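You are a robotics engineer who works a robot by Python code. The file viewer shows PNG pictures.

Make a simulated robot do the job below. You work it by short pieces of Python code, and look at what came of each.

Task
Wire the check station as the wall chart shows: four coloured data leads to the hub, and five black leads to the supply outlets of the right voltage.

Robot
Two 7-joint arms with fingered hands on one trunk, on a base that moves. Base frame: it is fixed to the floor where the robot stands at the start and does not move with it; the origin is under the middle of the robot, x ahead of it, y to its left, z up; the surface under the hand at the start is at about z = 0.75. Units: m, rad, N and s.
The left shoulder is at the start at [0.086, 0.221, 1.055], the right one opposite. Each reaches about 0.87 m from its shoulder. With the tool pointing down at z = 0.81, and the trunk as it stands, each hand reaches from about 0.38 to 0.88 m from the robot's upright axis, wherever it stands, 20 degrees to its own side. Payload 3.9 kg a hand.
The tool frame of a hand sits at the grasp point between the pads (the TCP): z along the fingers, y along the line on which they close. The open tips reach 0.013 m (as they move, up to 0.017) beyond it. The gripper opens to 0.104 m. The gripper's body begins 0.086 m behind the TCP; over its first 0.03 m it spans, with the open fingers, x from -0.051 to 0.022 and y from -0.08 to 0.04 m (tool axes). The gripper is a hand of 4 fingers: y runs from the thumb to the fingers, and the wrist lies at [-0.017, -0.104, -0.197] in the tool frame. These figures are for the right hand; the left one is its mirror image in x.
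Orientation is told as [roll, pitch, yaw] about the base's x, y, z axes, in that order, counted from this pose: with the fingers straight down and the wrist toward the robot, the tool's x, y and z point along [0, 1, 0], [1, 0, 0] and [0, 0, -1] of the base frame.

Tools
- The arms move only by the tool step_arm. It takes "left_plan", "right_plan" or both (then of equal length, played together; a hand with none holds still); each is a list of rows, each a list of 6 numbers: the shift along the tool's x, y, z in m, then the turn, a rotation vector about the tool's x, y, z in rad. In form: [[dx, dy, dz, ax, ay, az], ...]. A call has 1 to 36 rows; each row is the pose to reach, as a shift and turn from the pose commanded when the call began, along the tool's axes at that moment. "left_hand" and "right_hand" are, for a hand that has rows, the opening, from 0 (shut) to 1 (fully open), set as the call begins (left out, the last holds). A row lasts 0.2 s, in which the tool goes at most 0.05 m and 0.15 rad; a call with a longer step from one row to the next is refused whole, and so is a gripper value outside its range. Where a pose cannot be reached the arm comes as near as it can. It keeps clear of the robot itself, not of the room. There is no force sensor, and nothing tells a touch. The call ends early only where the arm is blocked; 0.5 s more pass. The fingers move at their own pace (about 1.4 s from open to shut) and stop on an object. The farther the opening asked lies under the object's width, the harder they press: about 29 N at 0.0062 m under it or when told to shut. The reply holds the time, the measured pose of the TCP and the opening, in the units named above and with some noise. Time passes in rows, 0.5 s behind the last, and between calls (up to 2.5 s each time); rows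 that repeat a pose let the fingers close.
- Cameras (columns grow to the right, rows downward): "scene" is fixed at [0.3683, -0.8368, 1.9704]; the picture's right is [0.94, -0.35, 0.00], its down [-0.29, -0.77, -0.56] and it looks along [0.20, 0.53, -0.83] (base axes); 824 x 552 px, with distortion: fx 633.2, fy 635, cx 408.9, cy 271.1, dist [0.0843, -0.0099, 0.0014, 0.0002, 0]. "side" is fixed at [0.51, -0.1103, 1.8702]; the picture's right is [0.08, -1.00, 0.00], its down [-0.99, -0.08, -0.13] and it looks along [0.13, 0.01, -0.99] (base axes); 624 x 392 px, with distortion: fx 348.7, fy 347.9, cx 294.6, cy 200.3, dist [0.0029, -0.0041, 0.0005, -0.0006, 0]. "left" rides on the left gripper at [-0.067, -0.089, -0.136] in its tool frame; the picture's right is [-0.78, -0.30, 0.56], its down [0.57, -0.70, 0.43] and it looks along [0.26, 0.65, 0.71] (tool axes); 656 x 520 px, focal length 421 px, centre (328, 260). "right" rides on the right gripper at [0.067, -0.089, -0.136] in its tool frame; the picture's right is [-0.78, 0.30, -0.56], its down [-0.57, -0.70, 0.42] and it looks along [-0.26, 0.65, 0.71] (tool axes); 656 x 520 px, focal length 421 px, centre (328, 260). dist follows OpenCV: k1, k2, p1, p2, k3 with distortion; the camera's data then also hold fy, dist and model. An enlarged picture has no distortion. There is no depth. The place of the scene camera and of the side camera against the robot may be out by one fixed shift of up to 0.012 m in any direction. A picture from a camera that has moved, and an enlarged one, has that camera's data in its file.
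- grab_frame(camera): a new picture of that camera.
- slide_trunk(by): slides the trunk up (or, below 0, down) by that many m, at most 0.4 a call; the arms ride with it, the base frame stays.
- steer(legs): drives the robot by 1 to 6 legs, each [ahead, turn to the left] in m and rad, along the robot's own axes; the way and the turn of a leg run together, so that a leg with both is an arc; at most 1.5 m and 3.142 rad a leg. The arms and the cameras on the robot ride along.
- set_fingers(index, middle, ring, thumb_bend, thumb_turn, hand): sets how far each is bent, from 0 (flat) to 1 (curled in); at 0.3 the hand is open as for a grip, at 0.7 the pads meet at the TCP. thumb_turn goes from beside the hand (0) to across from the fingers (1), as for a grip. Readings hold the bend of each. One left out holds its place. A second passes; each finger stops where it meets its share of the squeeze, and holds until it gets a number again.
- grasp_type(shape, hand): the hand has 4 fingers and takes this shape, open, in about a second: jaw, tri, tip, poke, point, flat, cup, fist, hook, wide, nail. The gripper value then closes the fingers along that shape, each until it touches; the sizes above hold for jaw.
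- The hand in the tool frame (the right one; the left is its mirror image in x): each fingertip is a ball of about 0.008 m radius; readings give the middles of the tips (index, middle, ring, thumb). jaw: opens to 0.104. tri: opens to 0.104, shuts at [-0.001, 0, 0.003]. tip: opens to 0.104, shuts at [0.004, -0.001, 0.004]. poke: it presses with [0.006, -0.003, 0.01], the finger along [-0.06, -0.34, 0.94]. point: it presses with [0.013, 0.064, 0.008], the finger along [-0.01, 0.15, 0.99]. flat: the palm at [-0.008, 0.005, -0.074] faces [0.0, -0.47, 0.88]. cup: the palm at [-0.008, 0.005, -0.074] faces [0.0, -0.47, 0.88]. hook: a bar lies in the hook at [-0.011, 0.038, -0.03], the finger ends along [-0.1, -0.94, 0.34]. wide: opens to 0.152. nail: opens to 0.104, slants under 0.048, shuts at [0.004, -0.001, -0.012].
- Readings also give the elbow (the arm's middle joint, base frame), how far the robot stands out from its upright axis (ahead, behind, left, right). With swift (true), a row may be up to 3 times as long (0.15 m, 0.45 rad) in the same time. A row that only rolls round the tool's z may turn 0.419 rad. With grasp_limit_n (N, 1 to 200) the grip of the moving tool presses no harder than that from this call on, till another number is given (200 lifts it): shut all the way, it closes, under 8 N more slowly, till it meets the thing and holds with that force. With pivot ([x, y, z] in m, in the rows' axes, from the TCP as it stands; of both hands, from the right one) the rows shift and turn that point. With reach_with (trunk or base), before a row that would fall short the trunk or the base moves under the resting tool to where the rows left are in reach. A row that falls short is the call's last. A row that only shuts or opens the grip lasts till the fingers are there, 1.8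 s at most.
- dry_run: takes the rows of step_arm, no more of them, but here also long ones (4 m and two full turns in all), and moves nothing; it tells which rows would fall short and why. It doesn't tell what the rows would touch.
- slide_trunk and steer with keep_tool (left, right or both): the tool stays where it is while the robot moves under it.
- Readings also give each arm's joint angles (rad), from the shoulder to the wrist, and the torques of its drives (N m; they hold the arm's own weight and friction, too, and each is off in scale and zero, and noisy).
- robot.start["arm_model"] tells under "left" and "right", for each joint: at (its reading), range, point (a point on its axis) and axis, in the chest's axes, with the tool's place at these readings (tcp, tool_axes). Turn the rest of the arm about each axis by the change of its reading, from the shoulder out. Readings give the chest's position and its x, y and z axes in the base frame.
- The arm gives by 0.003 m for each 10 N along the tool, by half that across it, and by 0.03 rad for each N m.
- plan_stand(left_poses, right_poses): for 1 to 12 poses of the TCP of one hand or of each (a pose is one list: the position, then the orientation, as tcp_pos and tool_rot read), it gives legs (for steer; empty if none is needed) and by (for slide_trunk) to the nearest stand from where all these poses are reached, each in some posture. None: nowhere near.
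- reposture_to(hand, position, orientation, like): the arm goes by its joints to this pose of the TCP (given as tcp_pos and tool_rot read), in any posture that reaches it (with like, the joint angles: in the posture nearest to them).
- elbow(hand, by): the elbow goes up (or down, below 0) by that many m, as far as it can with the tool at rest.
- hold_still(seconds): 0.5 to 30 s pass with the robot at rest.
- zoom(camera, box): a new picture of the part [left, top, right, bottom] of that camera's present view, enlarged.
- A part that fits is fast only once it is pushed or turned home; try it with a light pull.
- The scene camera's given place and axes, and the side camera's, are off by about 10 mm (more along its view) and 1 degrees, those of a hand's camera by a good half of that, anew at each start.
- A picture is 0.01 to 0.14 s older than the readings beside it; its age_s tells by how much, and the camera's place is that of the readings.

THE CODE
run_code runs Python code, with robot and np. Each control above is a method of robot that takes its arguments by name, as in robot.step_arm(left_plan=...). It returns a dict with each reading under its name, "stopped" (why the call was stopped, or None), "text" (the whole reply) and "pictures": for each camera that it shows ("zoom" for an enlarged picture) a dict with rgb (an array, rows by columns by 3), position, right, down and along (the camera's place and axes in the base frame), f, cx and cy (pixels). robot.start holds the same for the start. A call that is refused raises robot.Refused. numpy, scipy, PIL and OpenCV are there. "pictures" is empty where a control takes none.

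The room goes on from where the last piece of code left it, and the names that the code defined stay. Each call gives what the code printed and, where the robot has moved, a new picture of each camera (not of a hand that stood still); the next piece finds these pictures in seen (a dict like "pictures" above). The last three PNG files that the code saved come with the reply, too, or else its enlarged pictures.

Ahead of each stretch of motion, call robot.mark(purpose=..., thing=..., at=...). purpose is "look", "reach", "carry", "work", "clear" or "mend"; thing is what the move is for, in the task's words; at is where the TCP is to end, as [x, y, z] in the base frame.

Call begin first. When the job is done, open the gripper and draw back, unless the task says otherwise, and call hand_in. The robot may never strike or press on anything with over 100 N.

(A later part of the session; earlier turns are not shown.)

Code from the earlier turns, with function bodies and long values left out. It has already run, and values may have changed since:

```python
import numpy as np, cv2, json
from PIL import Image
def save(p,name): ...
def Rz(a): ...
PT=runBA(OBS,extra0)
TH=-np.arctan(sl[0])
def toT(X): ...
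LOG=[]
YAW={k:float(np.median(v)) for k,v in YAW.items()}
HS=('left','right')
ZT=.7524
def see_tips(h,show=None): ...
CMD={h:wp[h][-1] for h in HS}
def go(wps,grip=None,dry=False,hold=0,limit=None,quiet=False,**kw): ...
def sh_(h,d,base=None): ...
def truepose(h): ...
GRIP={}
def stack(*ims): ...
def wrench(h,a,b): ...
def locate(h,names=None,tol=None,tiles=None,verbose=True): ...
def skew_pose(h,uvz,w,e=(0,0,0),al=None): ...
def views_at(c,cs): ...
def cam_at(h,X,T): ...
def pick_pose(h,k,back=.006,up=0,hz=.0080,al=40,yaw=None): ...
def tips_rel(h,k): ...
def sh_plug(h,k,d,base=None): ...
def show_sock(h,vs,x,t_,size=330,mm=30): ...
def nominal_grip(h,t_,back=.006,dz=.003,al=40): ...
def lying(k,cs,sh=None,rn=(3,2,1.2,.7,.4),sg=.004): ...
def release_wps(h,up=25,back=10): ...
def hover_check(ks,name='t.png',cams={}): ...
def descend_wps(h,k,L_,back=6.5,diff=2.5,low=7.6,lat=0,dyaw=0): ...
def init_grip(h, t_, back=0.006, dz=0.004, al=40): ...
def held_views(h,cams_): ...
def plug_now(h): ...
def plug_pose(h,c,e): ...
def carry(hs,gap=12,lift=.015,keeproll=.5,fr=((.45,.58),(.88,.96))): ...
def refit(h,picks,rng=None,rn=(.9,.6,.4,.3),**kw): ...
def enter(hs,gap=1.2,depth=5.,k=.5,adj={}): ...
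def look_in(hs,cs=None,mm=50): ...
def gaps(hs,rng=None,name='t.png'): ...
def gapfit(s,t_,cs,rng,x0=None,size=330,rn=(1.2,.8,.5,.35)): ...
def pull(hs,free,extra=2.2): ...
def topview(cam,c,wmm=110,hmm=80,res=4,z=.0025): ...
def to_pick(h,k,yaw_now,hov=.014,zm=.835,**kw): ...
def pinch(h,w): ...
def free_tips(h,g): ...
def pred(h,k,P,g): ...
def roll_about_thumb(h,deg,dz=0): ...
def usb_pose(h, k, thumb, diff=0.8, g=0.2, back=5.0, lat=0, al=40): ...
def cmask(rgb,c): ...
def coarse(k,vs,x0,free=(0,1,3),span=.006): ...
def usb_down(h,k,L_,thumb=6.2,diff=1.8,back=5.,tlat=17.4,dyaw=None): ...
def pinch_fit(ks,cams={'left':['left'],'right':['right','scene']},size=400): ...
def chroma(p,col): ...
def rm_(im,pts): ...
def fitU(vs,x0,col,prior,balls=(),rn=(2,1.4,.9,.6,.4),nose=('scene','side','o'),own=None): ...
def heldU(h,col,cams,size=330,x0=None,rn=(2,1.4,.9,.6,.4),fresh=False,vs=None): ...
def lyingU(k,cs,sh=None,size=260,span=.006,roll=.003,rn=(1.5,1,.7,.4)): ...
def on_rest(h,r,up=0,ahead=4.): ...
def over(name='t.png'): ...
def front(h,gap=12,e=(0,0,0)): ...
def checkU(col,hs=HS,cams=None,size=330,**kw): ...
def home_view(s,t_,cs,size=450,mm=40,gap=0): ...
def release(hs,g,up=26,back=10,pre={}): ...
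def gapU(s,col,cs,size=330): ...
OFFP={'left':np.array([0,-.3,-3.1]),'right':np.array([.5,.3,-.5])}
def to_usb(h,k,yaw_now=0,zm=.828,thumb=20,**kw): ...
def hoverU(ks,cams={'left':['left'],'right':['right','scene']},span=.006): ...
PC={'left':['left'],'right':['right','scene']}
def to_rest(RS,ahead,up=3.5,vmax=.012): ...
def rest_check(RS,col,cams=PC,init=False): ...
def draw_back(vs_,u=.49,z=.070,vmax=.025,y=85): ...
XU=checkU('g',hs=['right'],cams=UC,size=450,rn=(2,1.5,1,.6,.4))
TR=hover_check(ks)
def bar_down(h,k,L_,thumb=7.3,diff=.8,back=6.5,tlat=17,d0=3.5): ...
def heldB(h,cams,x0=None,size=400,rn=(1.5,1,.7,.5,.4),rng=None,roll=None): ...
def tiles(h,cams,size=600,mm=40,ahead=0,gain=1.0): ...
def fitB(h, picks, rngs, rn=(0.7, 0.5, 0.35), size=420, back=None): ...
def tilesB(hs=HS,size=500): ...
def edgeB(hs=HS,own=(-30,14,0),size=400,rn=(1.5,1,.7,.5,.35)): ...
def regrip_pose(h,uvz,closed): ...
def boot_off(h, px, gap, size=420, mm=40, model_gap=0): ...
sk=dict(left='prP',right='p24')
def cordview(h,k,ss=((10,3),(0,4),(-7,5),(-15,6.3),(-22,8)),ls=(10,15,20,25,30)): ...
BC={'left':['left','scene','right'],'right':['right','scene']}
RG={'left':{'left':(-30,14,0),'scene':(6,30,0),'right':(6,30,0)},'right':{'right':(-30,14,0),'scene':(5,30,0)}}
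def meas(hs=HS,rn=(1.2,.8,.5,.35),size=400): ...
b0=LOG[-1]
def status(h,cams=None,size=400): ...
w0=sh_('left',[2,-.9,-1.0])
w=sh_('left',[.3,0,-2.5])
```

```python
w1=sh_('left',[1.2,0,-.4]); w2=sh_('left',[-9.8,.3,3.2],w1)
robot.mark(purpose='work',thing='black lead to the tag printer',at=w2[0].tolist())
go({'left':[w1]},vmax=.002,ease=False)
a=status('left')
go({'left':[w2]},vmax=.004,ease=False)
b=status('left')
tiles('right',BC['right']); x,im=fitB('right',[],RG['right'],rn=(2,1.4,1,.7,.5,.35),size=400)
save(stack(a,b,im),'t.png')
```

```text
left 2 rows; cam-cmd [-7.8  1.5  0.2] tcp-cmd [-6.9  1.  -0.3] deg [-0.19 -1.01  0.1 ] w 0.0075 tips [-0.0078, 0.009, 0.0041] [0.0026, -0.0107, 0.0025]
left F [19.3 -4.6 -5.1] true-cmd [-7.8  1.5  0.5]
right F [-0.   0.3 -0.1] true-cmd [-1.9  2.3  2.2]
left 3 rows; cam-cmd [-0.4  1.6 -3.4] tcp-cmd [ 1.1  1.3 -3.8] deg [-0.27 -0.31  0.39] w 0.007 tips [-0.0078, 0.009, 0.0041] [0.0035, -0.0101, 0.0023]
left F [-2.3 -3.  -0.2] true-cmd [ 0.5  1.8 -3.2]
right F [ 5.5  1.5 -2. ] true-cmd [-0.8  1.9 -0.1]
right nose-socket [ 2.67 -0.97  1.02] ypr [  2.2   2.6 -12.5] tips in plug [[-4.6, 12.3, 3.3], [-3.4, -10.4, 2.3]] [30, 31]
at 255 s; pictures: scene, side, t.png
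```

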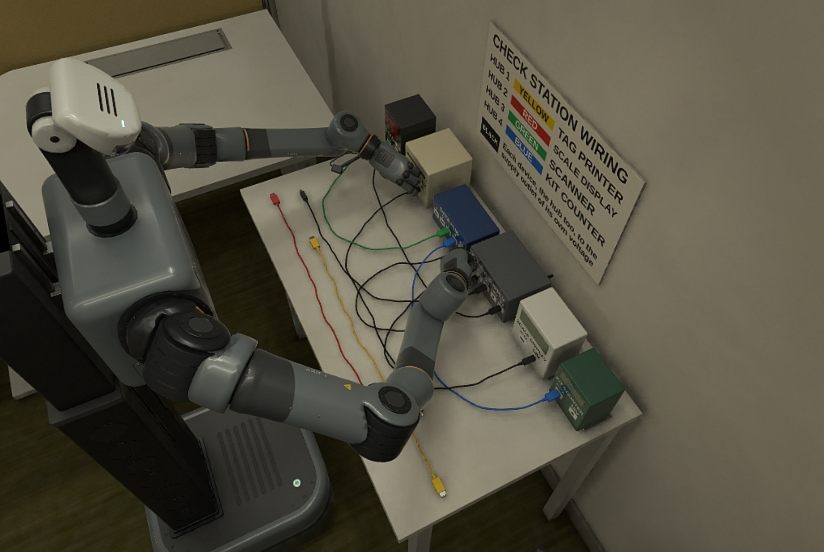

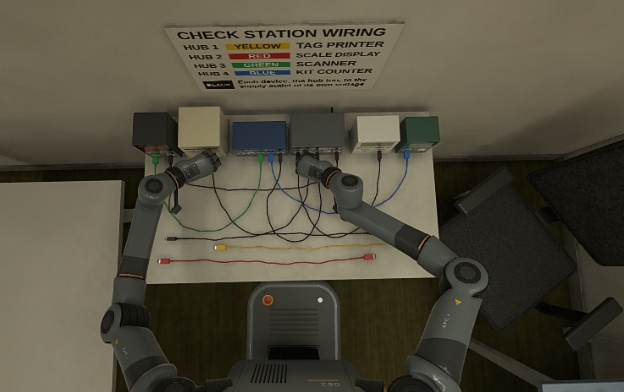

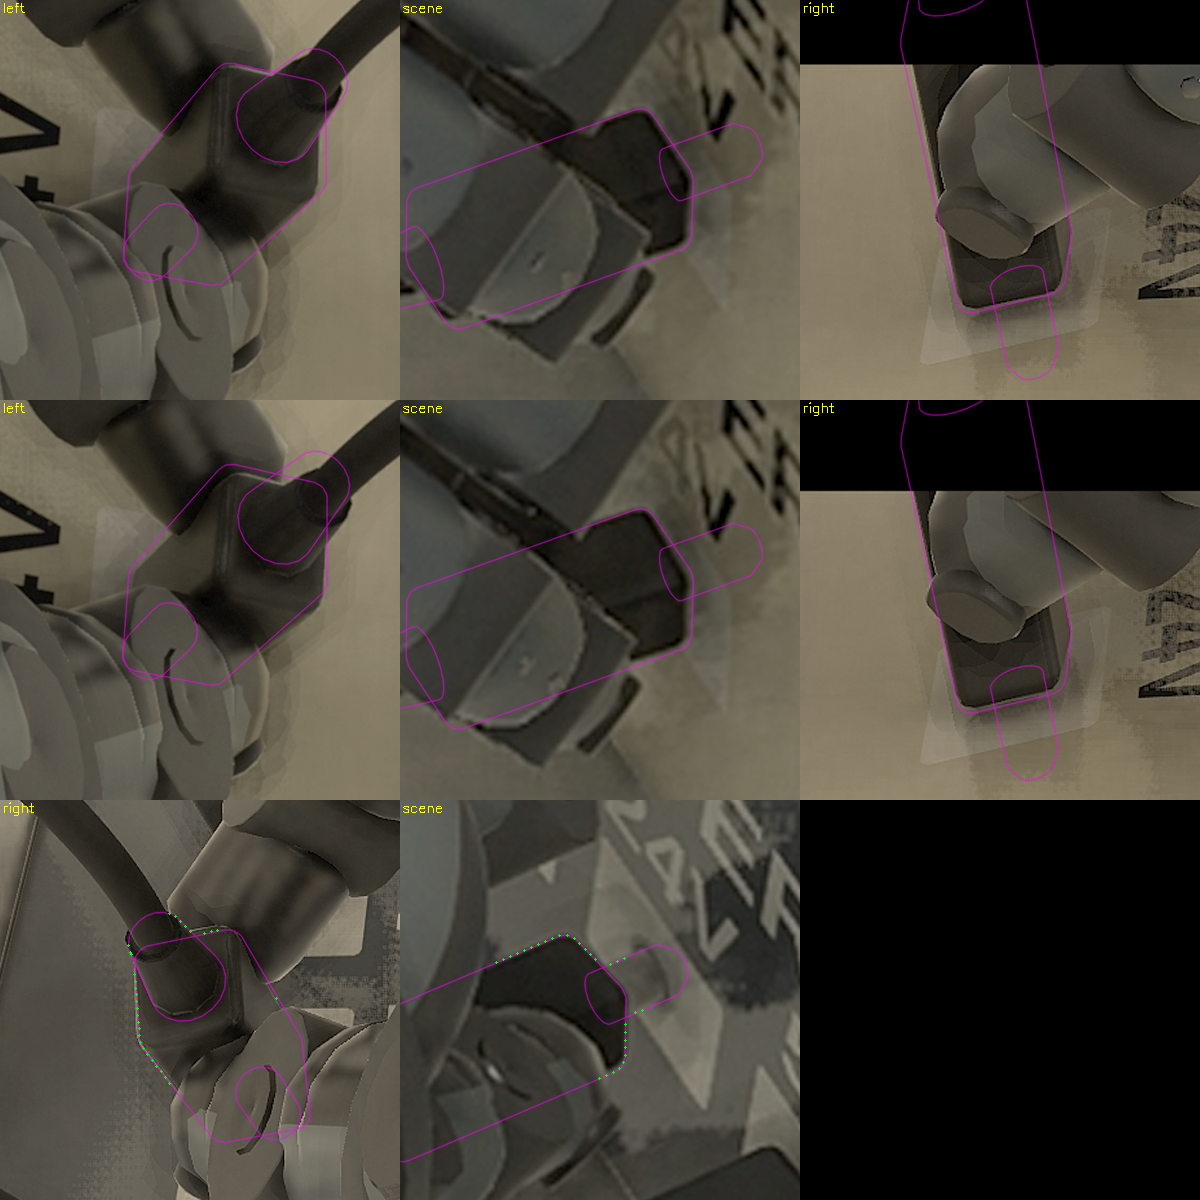

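```python
w0=sh_('right',[1.5,1.3,-1.8]); w=sh_('right',[9,1.5,-1.9])
robot.mark(purpose='work',thing='black lead to the 24 V outlet',at=w[0].tolist())
go({'right':[w0,w]},vmax=.0028,ease=False)
save(status('right',size=550),'t.png')
```

```text
right 4 rows; cam-cmd [-4.3 -0.9  0.4] tcp-cmd [-3.6  0.   1.8] deg [-0.02 -0.26  0.07] w 0.0081 tips [0.0081, 0.0096, 0.0034] [-0.0011, -0.0098, 0.0018]
left F [-3.4 -3.3  1.9] true-cmd [ 0.7  1.5 -3.2]
right F [ 9.   1.9 -2.6] true-cmd [-3.1  1.7  0.6]
at 256 s; pictures: scene, right, side, t.png
```

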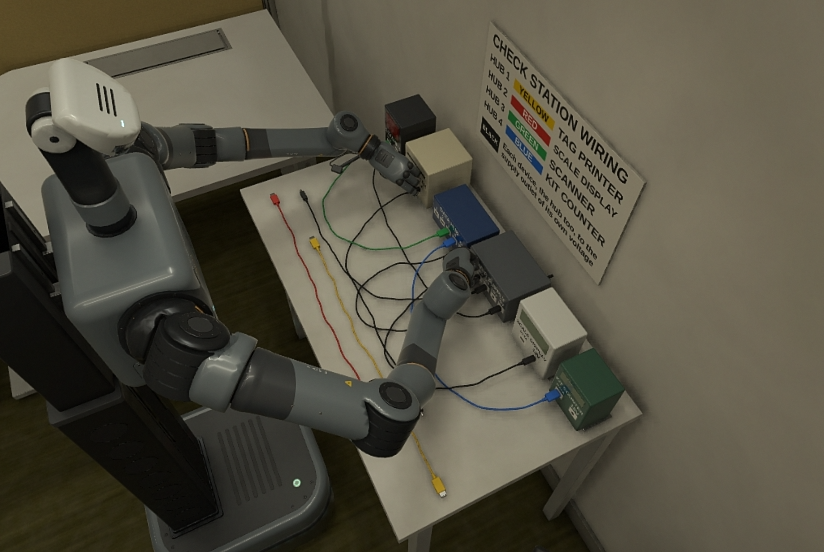

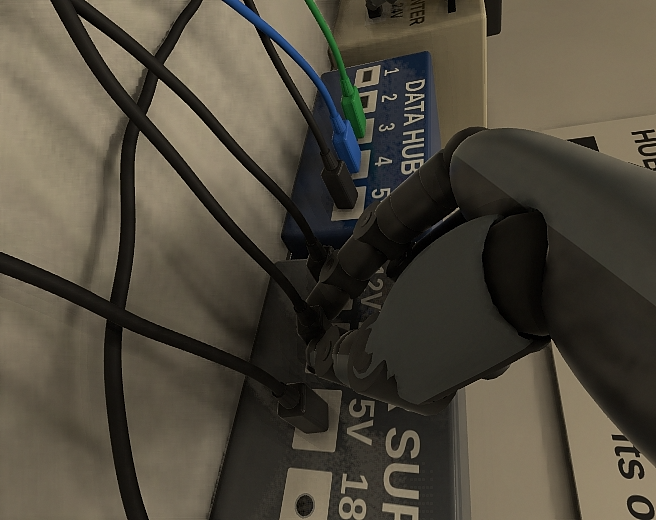

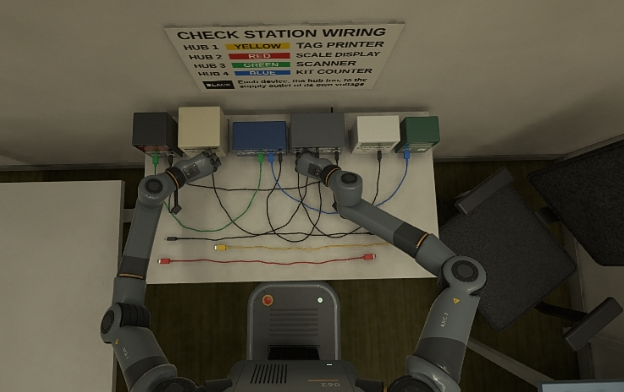

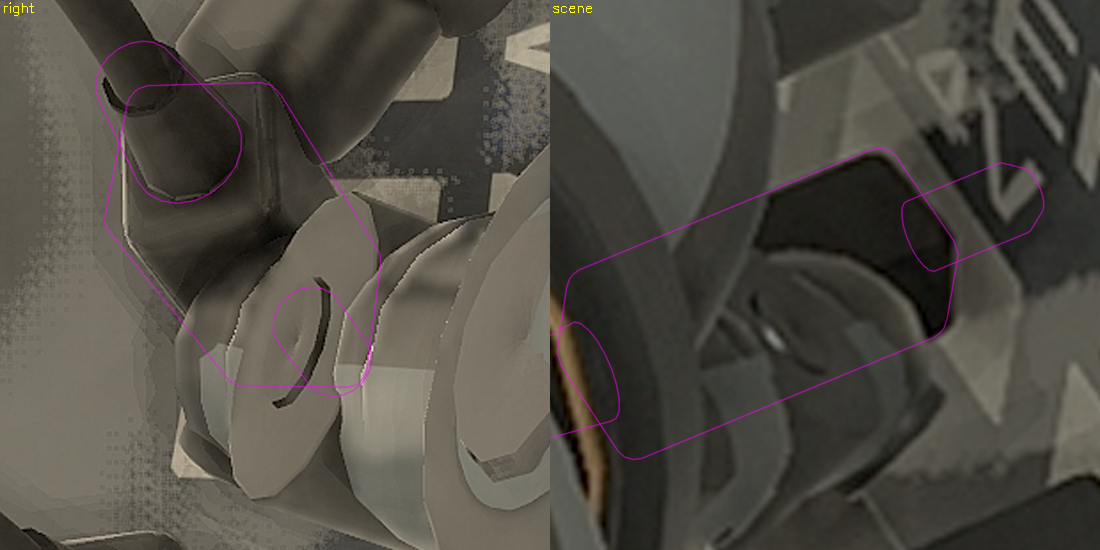

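```python
w1=sh_('right',[3,0,0]); w2=sh_('right',[-8.8,0,1.2],w1)
robot.mark(purpose='work',thing='black lead to the 24 V outlet',at=w2[0].tolist())
go({'right':[w1]},vmax=.002,ease=False)
a=status('right')
go({'right':[w2]},vmax=.004,ease=False)
b=status('right')
X,T=truepose('right'); tp=np.array(see_tips('right'))@T.T+X; print(np.round(toT(tp-PT['p24'])*1000,1))
sh=[]
for k,cs in (('rL',['scene']),('rR',['side'])): lyingU(k,cs,sh,200)
for k,cs in (('k5L',['scene']),): lying(k,cs,sh)
save(stack(a,b,np.hstack([cv2.resize(i,(260,260)) for i in sh])),'t.png'); over('o.png')
```

```text
right 2 rows; cam-cmd [-6.9 -0.5  0.2] tcp-cmd [-6.   0.4  1.6] deg [-0.02 -0.24  0.09] w 0.0081 tips [0.0081, 0.0096, 0.0034] [-0.0004, -0.0114, 0.0018]
left F [-2.  -4.6  0.3] true-cmd [ 0.8  1.2 -3. ]
right F [14.3  5.  -4.8] true-cmd [-5.7  1.8  0.4]
right 3 rows; cam-cmd [ 1.4  1.2 -1. ] tcp-cmd [ 2.3  0.5 -0.5] deg [-0.12 -0.4  -0.13] w 0.0077 tips [0.0085, 0.0098, 0.0038] [-0.0011, -0.01, 0.0019]
left F [-1.9 -2.6 -0.5] true-cmd [ 1.1  1.3 -3.5]
right F [-3.7  1.   0.4] true-cmd [ 1.9  1.5 -0.7]
right tips seen [0.0071 0.0088 0.004 ] [-0.0014 -0.0111  0.0024] read [0.0085 0.0098 0.0038] [-0.0011 -0.01    0.0019]
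[[-18.6  11.1   1.1]
 [-16.6 -10.    5.4]]
rL [0.4659 0.2456 0.7553] shift [ 1.  -0.4 -0. ] ypr [89.7  1.3 -0.1] n [97]
rR [ 0.4652 -0.399   0.7553] shift [-1.   0.7 -0.1] ypr [-85.    0.   -0.1] n [108]
k5L [0.5358 0.2248 0.7566] shift [-0.5 -0.8 -0. ] yaw 90.2
at 258 s; pictures: scene, side, t.png, o.png
```

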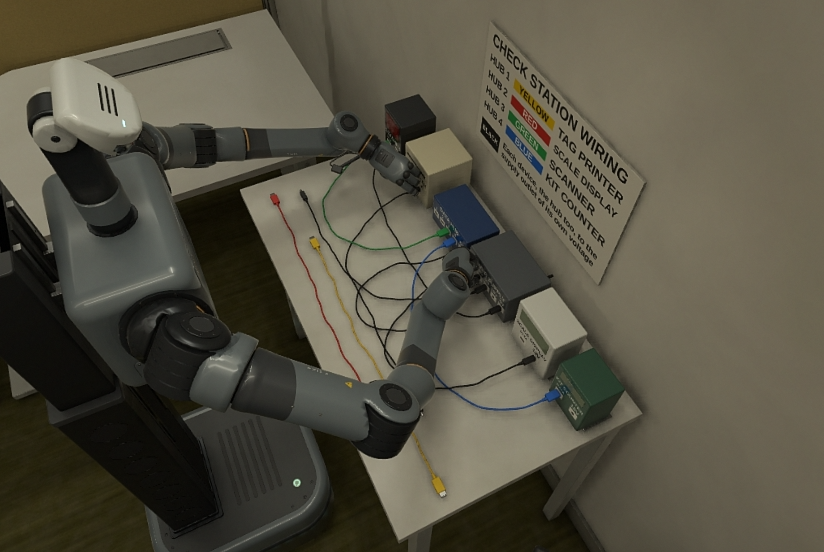

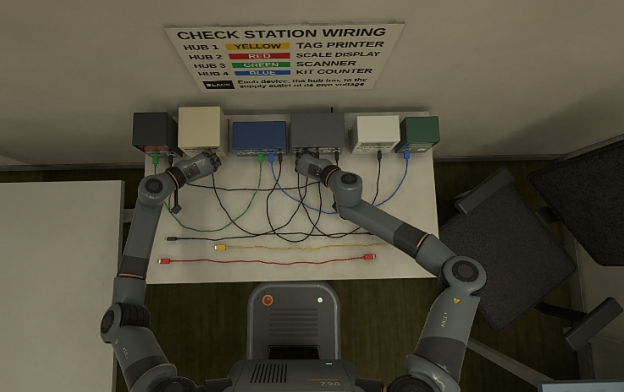

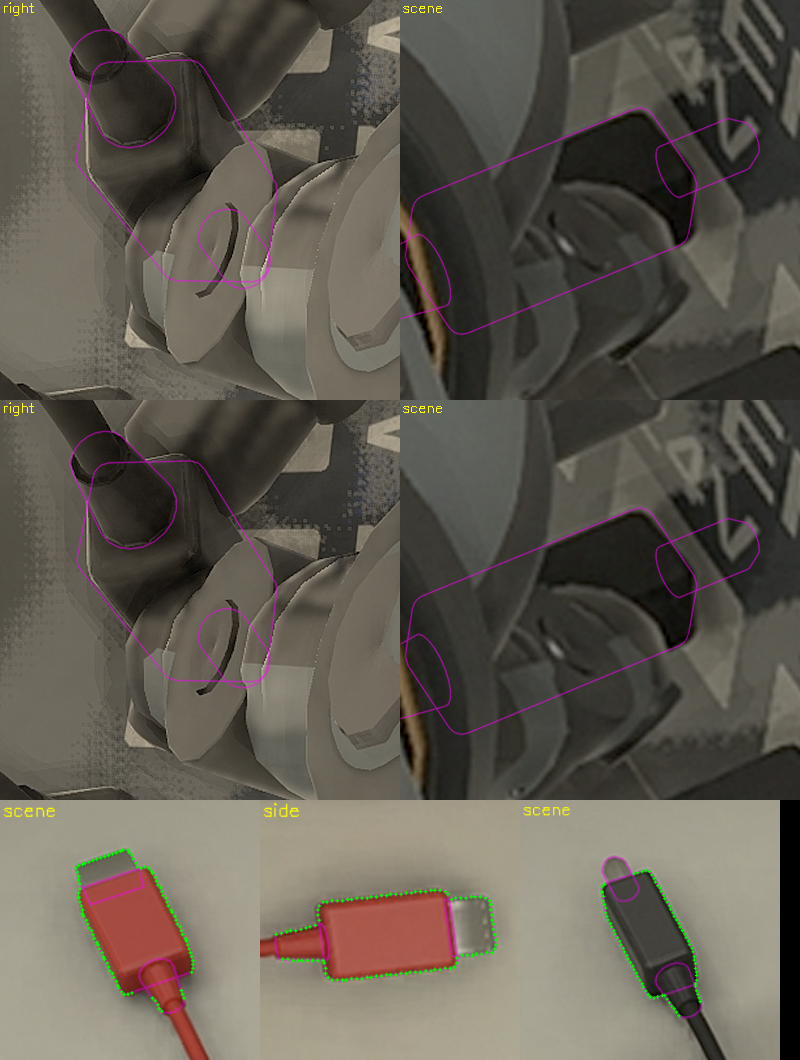

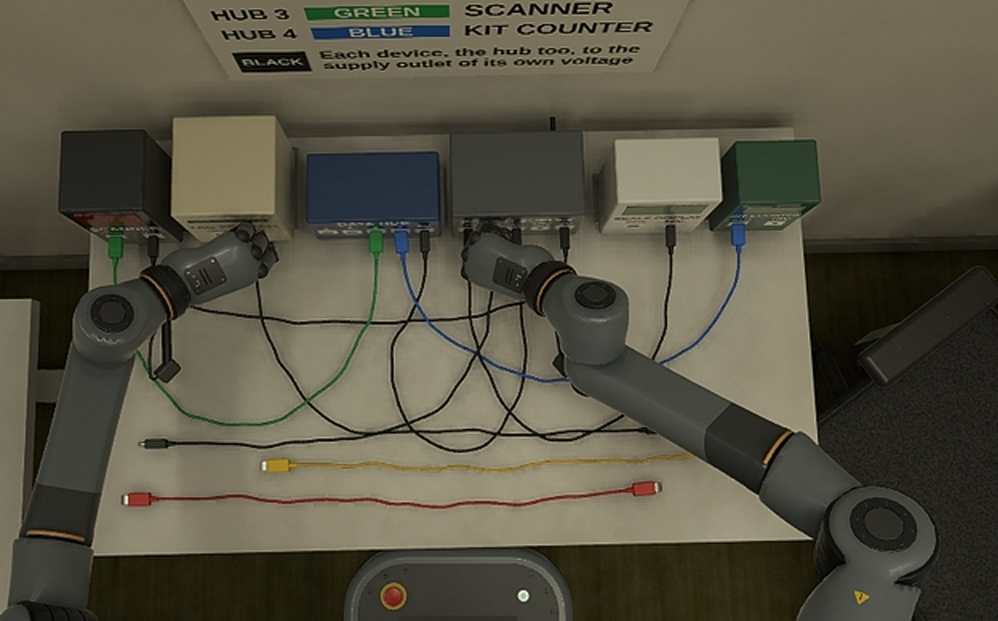

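```python
wp={}
for h,p in (('left',(1,0,0)),('right',(1.2,-.7,0))):
    p=np.array(p,float); wp[h]=[sh_(h,p),sh_(h,p+[-1,0,1.5]),sh_(h,p+[-14,0,28])]
robot.mark(purpose='clear',thing='the plugged-in lead',at=wp['right'][-1][0].tolist())
go(wp,grip={'left':.2,'right':.14},vmax=.014,ease=False)
for h in HS: locate(h,verbose=False)
a=np.hstack([home_view('prP','B',['left','scene'],size=330),home_view('p24','B',['right','scene'],size=330)]); save(a,'g.png')
ks=dict(left='rL',right='rR'); sk=dict(left='h2',right='sdD')
OFF={h:OFFP[h].copy() for h in HS}
for h in HS:
    for k,th in ((ks[h],9.3),('k5'+ks[h][-1],15.5)):
        X,T=usb_pose(h,k,th); print(h,k,'camera at',np.round(toT(X+T@[(-.067 if h=='left' else .067),-.089,-.136])-[0,0,ZT],3))
wp={h:to_usb(h,ks[h],diff=1.2,back=6.5) for h in HS}
go(wp,dry=True)
```

```text
left 5 rows; cam-cmd [-0.6  2.7 -2.8] tcp-cmd [-0.4  2.4 -5.2] deg [-0.3  -0.13  0.29] w 0.0202 tips [-0.0079, 0.0168, 0.0037] [-0.0002, -0.0187, 0.0032]
right 5 rows; cam-cmd [ 0.1  0.1 -0.4] tcp-cmd [-0.8  0.9 -0.1] deg [-0.08 -0.44  0.09] w 0.0152 tips [0.0082, 0.0141, 0.0037] [0.0, -0.0148, 0.0036]
left rL camera at [0.401 0.086 0.067]
left k5L camera at [0.478 0.062 0.073]
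right rR camera at [ 0.38  -0.248  0.063]
right k5R camera at [ 0.48  -0.257  0.068]
18 rows; every row is in reach
at 259 s; pictures: scene, right, left, side, g.png
```

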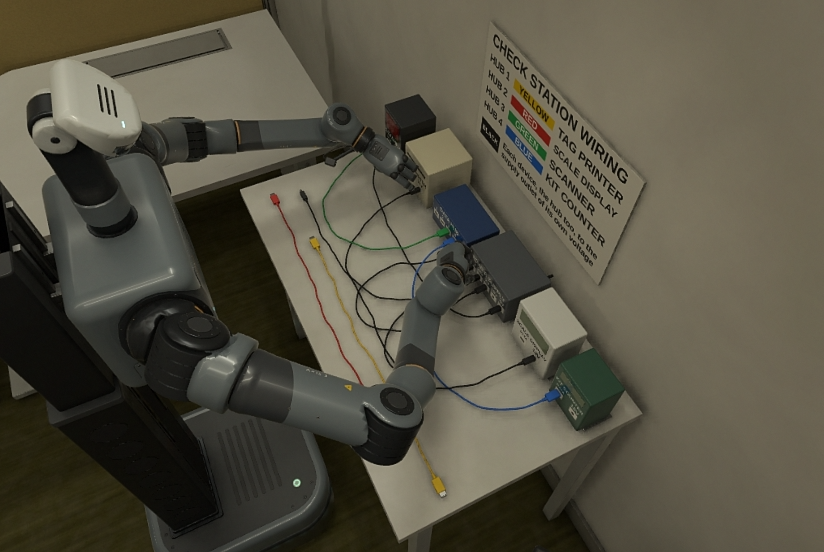

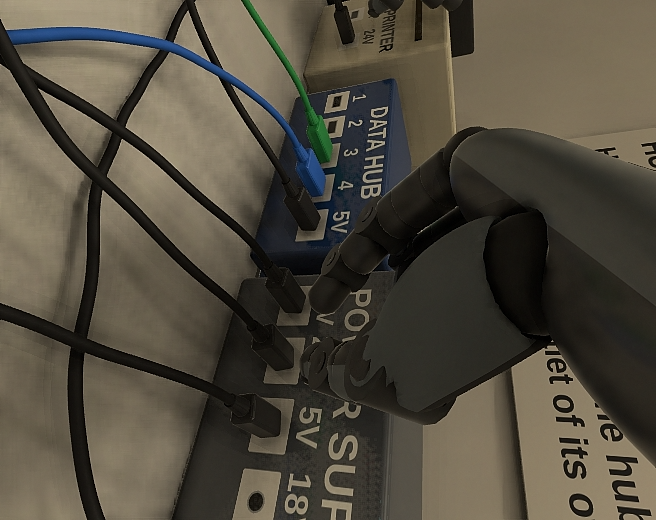

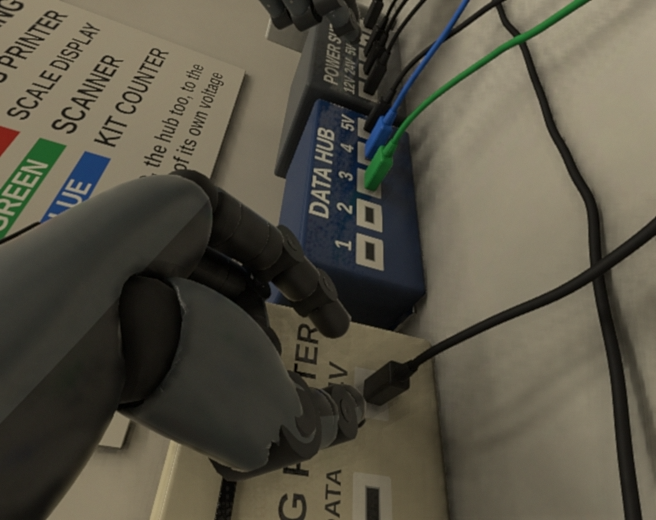

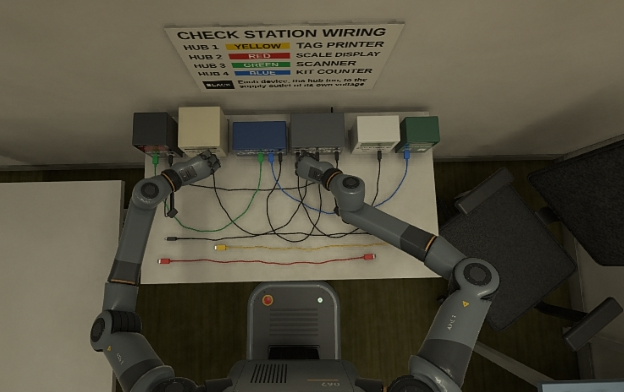

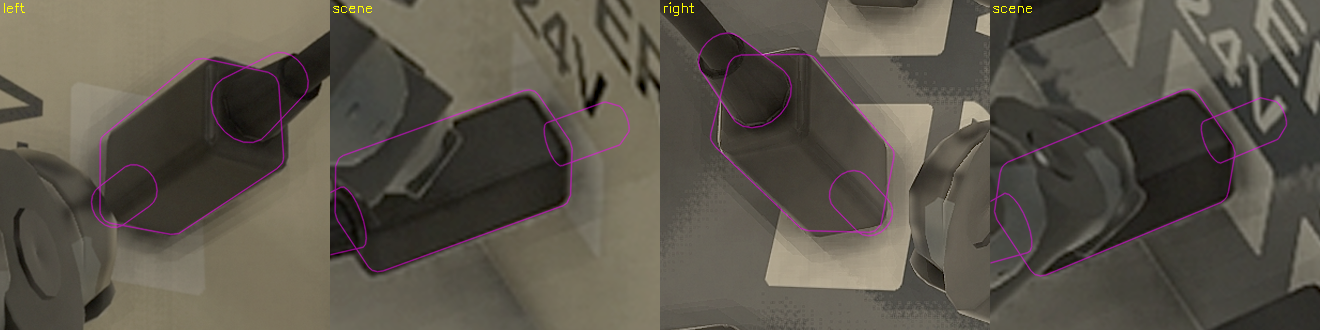

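```python
robot.mark(purpose='reach',thing='red data lead',at=wp['left'][-1][0].tolist())
go(wp,grip={'right':.2}); b0=LOG[-1]
hoverU(ks)
```

```text
left 18 rows; cam-cmd [-1.6 -0.9 -3.3] tcp-cmd [-0.1 -1.2 -4. ] deg [-0.19  0.17  0.11] w 0.0207 tips [-0.0079, 0.0168, 0.0037] [-0.0002, -0.0187, 0.0032]
right 18 rows; cam-cmd [ 0.1 -2.2 -3.7] tcp-cmd [-0.4 -1.9 -3.2] deg [ 0.07 -0.48  0.15] w 0.022 tips [0.0085, 0.0177, 0.0044] [-0.0001, -0.0184, 0.0031]
left located scD:15/0.02 shift [ 0.66 -0.    0.55] mrad [ 0.1 -1.2 -0.7]
rL [0.4659 0.2454 0.7553] shift [-0.  -0.2 -0.1] ypr [90.1  0.   0. ] n [64]
left tips seen [-0.0083  0.0171  0.0037] [-0.0004 -0.019   0.0034] read [-0.0079  0.0168  0.0037] [-0.0002 -0.0187  0.0032]
left tips (fwd,left,height) [[-5.7, -17.5, 21.9], [-8.1, 19.3, 20.8]] mid [-6.9  0.9 21.4] true-cmd [-1.  -0.9 -2.6]
right located sdD:19/0.05 kcD:34/0.07 kcP:60/0.05 shift [-0.05  0.26  0.15] mrad [ 0.5  0.3 -0.5]
rR [ 0.4651 -0.3994  0.7552] shift [-0.  -0.4 -0.1] ypr [-84.1  -0.1  -0. ] n [62, 80]
right tips seen [0.0073 0.0178 0.0039] [-0.0007 -0.0195  0.0034] read [0.0085 0.0177 0.0044] [-0.0001 -0.0184  0.0031]
right tips (fwd,left,height) [[-3.6, 18.5, 18.6], [-5.5, -19.6, 16.6]] mid [-4.6 -0.6 17.6] true-cmd [ 0.1 -1.9 -3.4]
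at 264 s; pictures: scene, right, left, side, t.png
```

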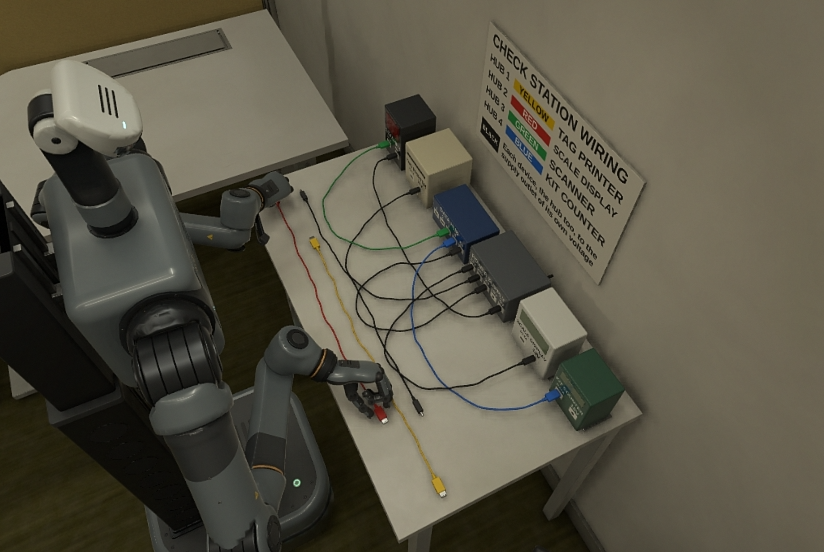

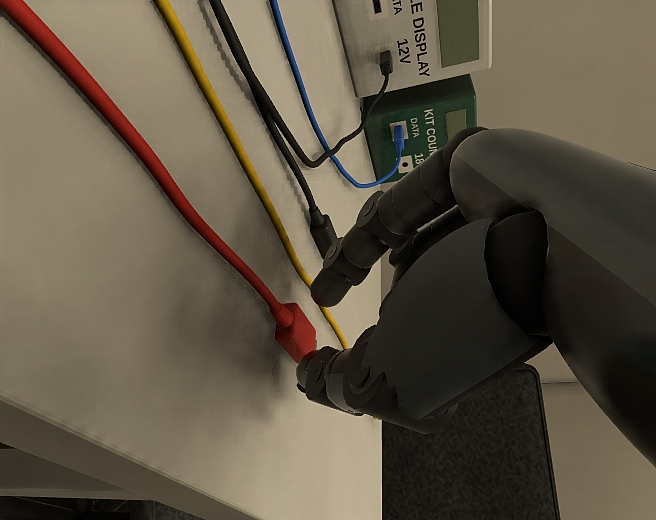

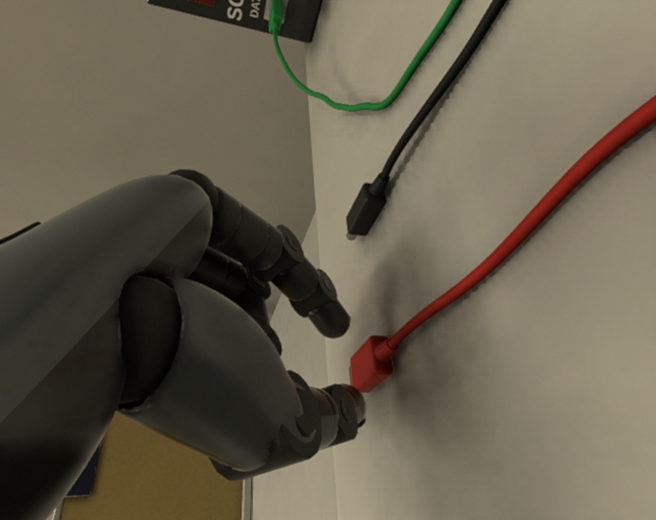

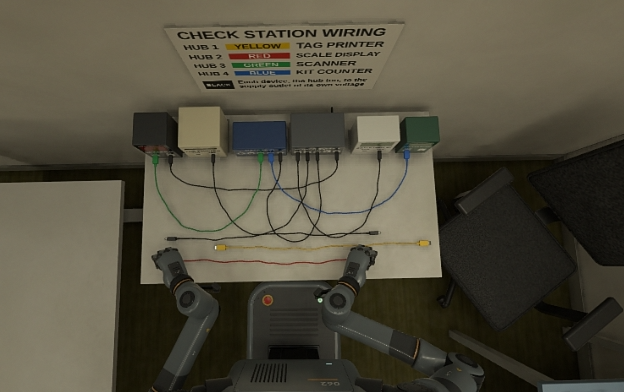

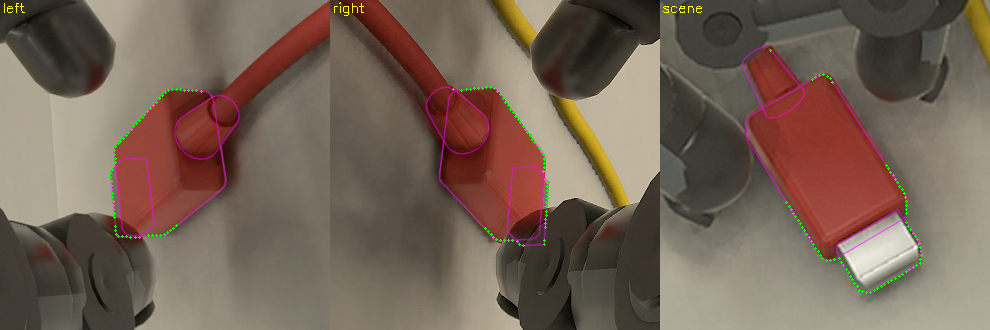

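```python
wp={'left':usb_down('left','rL',TR['left'],thumb=6.7,diff=0,back=6,tlat=18.3),'right':usb_down('right','rR',TR['right'],thumb=5.9,diff=0,back=6,tlat=18.6)}
wp['right'][0]=(wp['right'][1][0]+[0,0,.007],wp['right'][1][1])
robot.mark(purpose='reach',thing='red data lead',at=wp['left'][-1][0].tolist())
go(wp,vmax=.007,ease=False)
hoverU(ks,span=0)
for h in HS: print('  F',np.round(wrench(h,b0,LOG[-1])[0],1))
```

```text
left dyaw -1.2 roll 1.8 move [  1.3  -1.  -14.1]
right dyaw 0.4 roll -3.0 move [ -1.3   1.  -10.7]
left 3 rows; cam-cmd [ 0.6 -1.2 -0.2] tcp-cmd [-0.8 -2.  -0.4] deg [ 0.   -0.42  0.28] w 0.0207 tips [-0.0079, 0.0168, 0.0037] [0.0014, -0.0195, 0.003]
right 3 rows; cam-cmd [ 0.1 -0.2  0.3] tcp-cmd [ 1.2  0.3 -0.5] deg [-0.02 -0.81  0.29] w 0.0223 tips [0.0085, 0.0177, 0.0044] [-0.0012, -0.0192, 0.003]
left located scD:24/0.06 shift [-0.63 -0.25 -0.3 ] mrad [-0.2  0.2  0.1]
rL [0.4649 0.2429 0.7552] shift [-1.  -2.6 -0.2] ypr [89.8  0.  -0. ] n [47]
left tips seen [-0.0082  0.017   0.0037] [ 0.0003 -0.0195  0.0035] read [-0.0079  0.0168  0.0037] [ 0.0014 -0.0195  0.003 ]
left tips (fwd,left,height) [[-3.0, -20.6, 8.9], [-4.4, 17.0, 8.9]] mid [-3.7 -1.8  8.9] true-cmd [-0.  -1.4 -0.5]
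right located sdD:19/0.02 kcD:37/0.05 shift [ 0.21 -0.22 -1.1 ] mrad [-1.1 -1.1 -0.2]
rR [ 0.4655 -0.398   0.7543] shift [ 0.4  1.4 -1. ] ypr [-86.   -0.9   0. ] n [39, 73]
right tips seen [0.0073 0.0177 0.0039] [-0.0009 -0.0196  0.0033] read [0.0085 0.0177 0.0044] [-0.0012 -0.0192  0.003 ]
right tips (fwd,left,height) [[-5.8, 18.9, 8.5], [-6.1, -19.3, 8.5]] mid [-5.9 -0.2  8.5] true-cmd [ 0.1 -0.5 -0.9]
  F [ 1.1  0.3 -9.5]
  F [ 0.8 -0.2 -4.4]
at 265 s; pictures: scene, right, left, side, t.png
```

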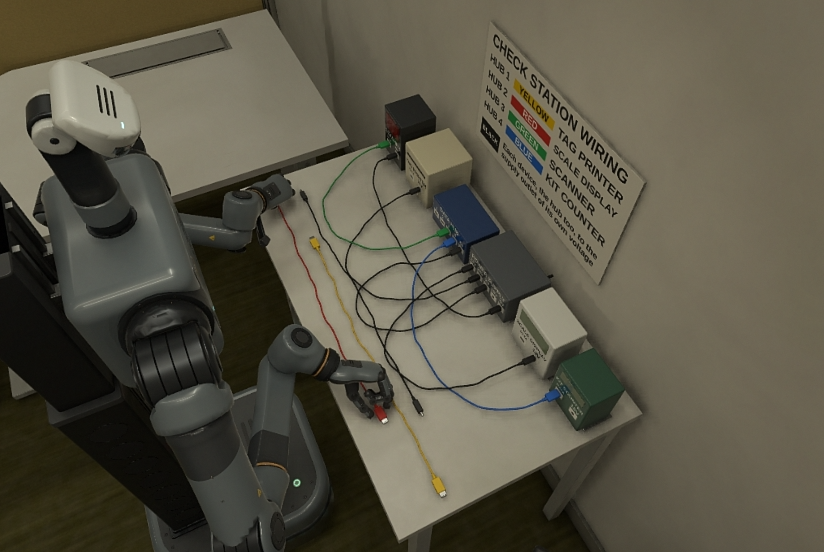

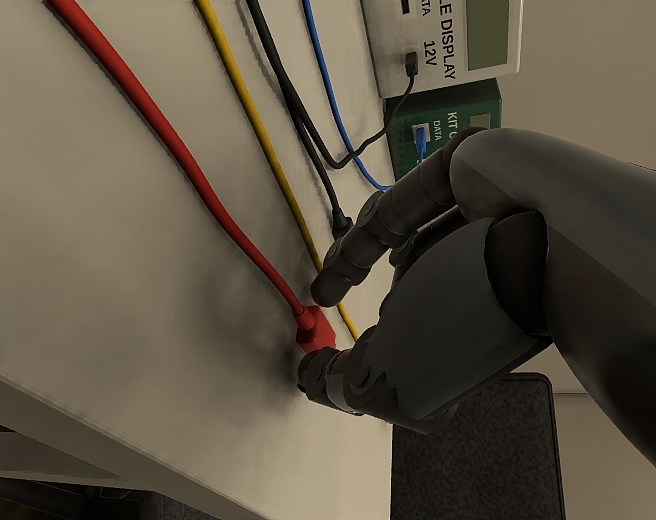

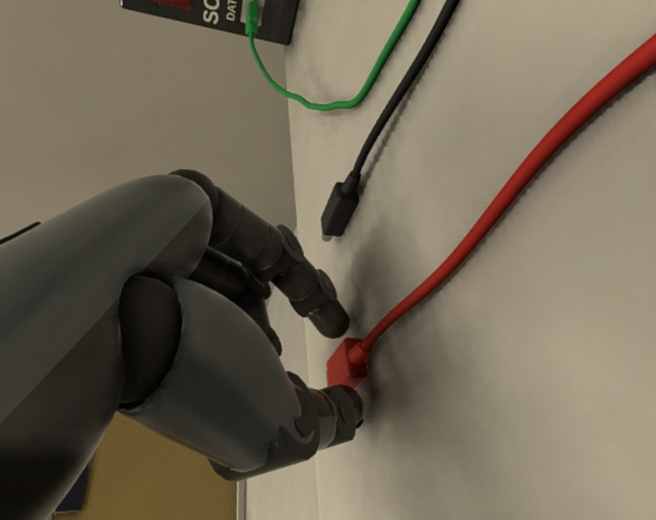

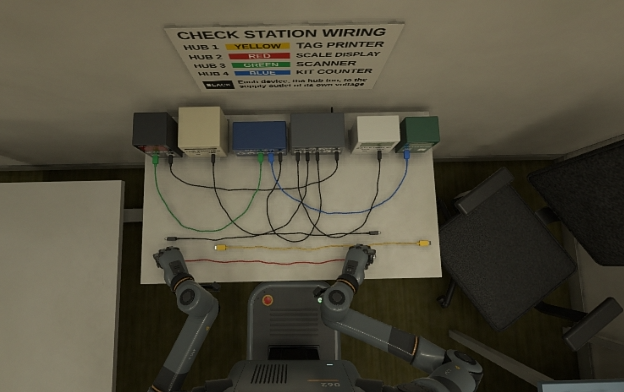

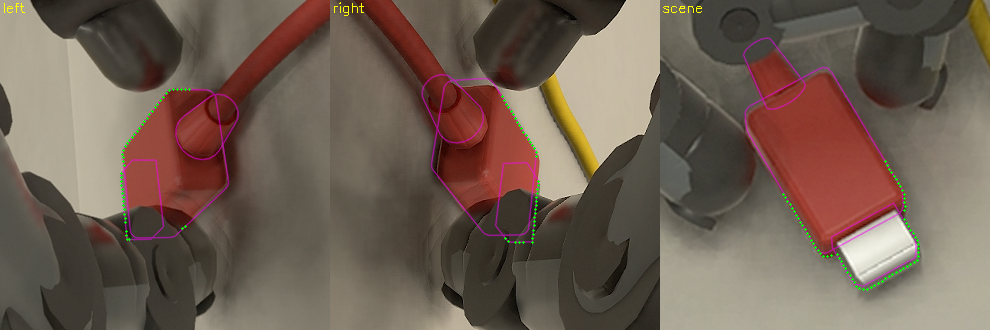

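```python
wp={'left':[sh_plug('left','rL',[0,.6,.9])],'right':[CMD['right']]}
robot.mark(purpose='reach',thing='red data lead',at=wp['left'][-1][0].tolist())
go(wp,grip={h:0 for h in HS},limit=5,hold=2)
XU.update(checkU('r',cams=PC,fresh=True,size=420))
for h in HS: print(h,'height',round((XU[h][2]-ZT)*1000,1),'F',np.round(wrench(h,b0,LOG[-1])[0],1))
```

```text
left 2 rows; cam-cmd [ 1.2 -2.5 -1.1] tcp-cmd [ 1.5 -1.3 -2.3] deg [-0.25 -0.64  0.07] w 0.0126 tips [-0.0089, 0.0147, 0.0041] [0.0011, -0.0131, 0.0032]
right 2 rows; cam-cmd [ 1.4 -0.9  0.4] tcp-cmd [ 1.6 -0.4 -0. ] deg [ 0.14 -0.9   0.22] w 0.0149 tips [0.008, 0.0144, 0.0047] [0.0, -0.0144, 0.002]
left nose-socket [-332.17  297.52  -35.09] ypr [89.9  0.6  2. ] tips in plug [[-4.0, -14.7, 3.6], [-2.9, 14.8, 5.2]] n [40]
right nose-socket [-329.9   -25.15  -36.47] ypr [-80.3   2.8   0.2] tips in plug [[-4.4, 15.6, 3.6], [-7.9, -14.1, 6.3]] n [40, 71]
left height 5.1 F [-1.9  1.5 -8.5]
right height 4.6 F [-2.  -0.2 -5.2]
at 267 s; pictures: scene, right, left, side, t.png
```

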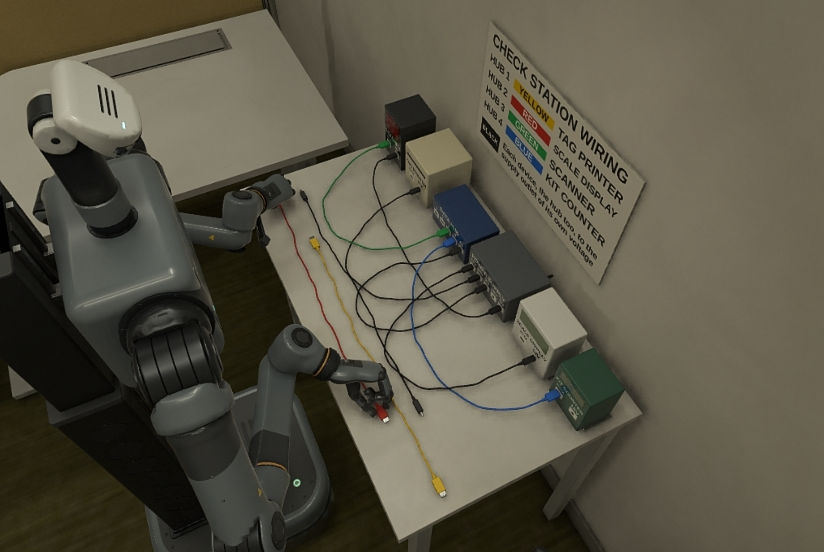

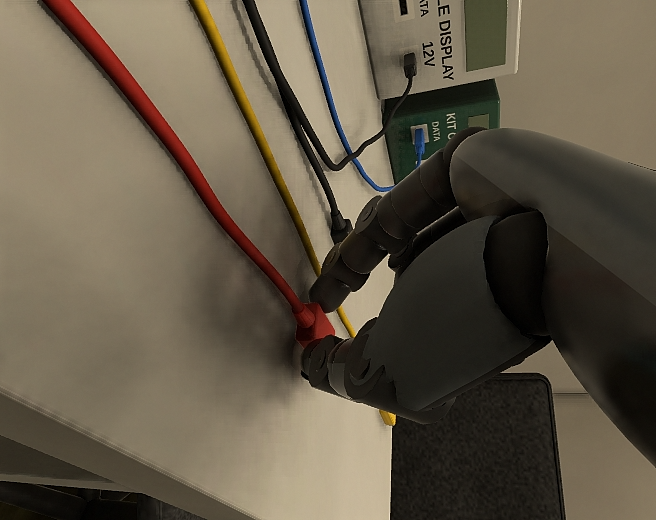

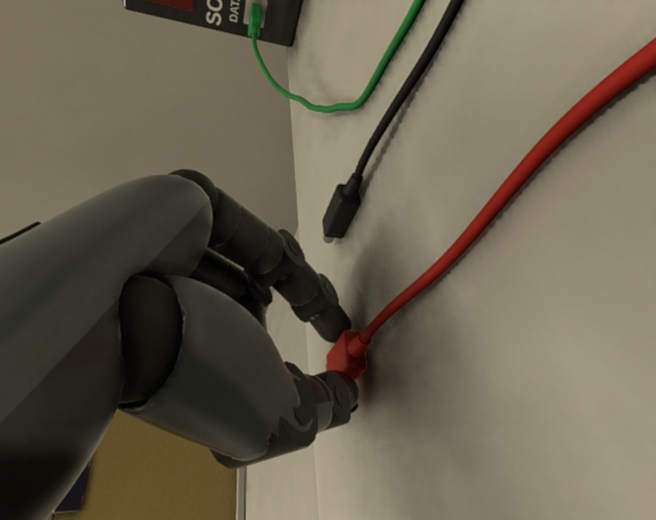

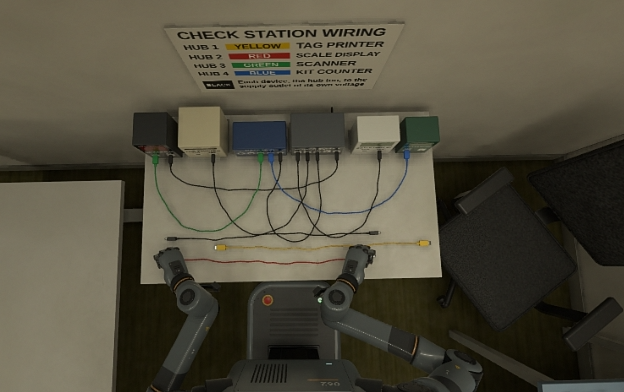

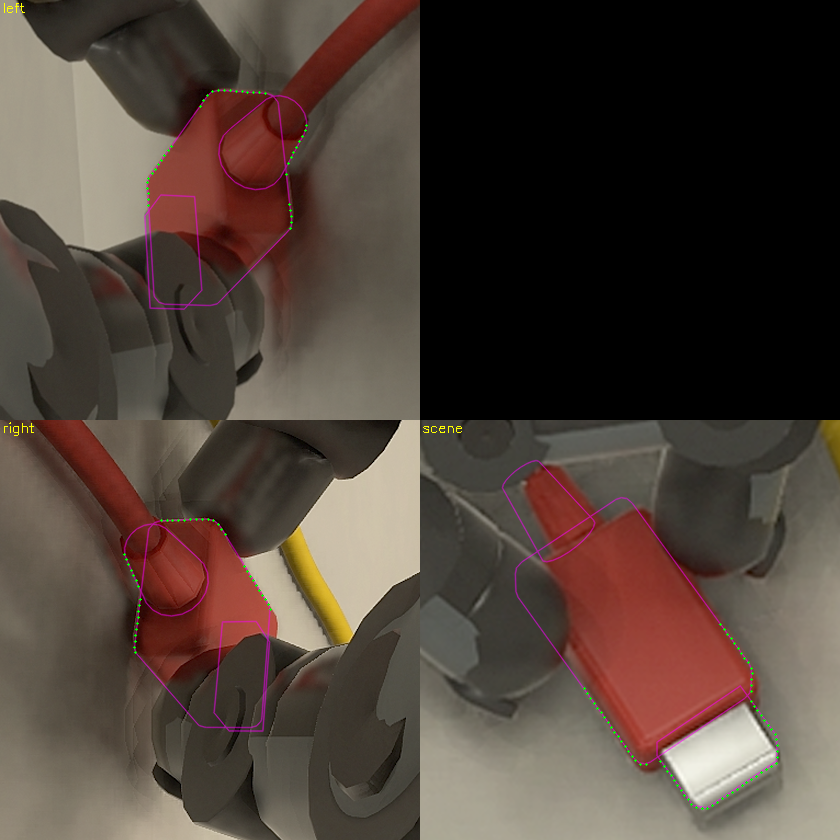

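```python
sh=[]; lying('k5L',['left','scene'],sh); lying('k5R',['side','scene'],sh)
def to_rest2(h,r,ahead,up=4.5,zmid=.0225,inward=.002):
    c,e=plug_now(h); E=on_rest(h,r,up,ahead=ahead); c1=toT(PT[r]+Rz(YAW[r])@[ahead/1000,0,0]); s=1 if h=='left' else -1; y1=np.degrees(YAW[r]-TH)
    m=c+(c1-c)*.35; m2=c+(c1-c)*.85
    return [plug_pose(h,[c[0],c[1]-s*.0015,ZT+.011],e),plug_pose(h,[m[0],m[1]-s*inward,ZT+zmid],[e[0]*.65+y1*.35,e[1]/2,e[2]/2]),plug_pose(h,[m2[0],m2[1]-s*.001,ZT+zmid-.0005],[y1,0,0]),E]
RS={'left':'k5L'}
wl=to_rest2('left','k5L',2,inward=.005)
robot.mark(purpose='carry',thing='red data lead',at=wl[-1][0].tolist())
go({'left':wl},vmax=.012)
rest_check(RS,'r')
save(stack(np.array(Image.open('t.png')),np.hstack(sh)),'t.png')
```

```text
k5L [0.536  0.2254 0.7558] shift [ 0.2  0.6 -0.8] yaw 90.2
k5R [ 0.5403 -0.4193  0.7557] shift [ 0.4  0.6 -0.8] yaw -89.3
left 8 rows; cam-cmd [ 0.4 -0.5 -3.3] tcp-cmd [-1.2  0.1 -4.4] deg [-0.3   0.26  0.3 ] w 0.0107 tips [-0.0076, 0.0137, 0.0052] [0.0001, -0.0142, 0.0031]
left nose-socket [-265.18  287.29  -21.34] ypr [90.1 -2.4  1.6] tips in plug [[-6.2, -12.4, 5.9], [-7.8, 16.6, 6.3]] n [40]
left on rest (fwd,left) [ 6.9 -0. ] above 2.1 F [ 2.9  1.1 -0. ]
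at 269 s; pictures: scene, left, side, t.png
```

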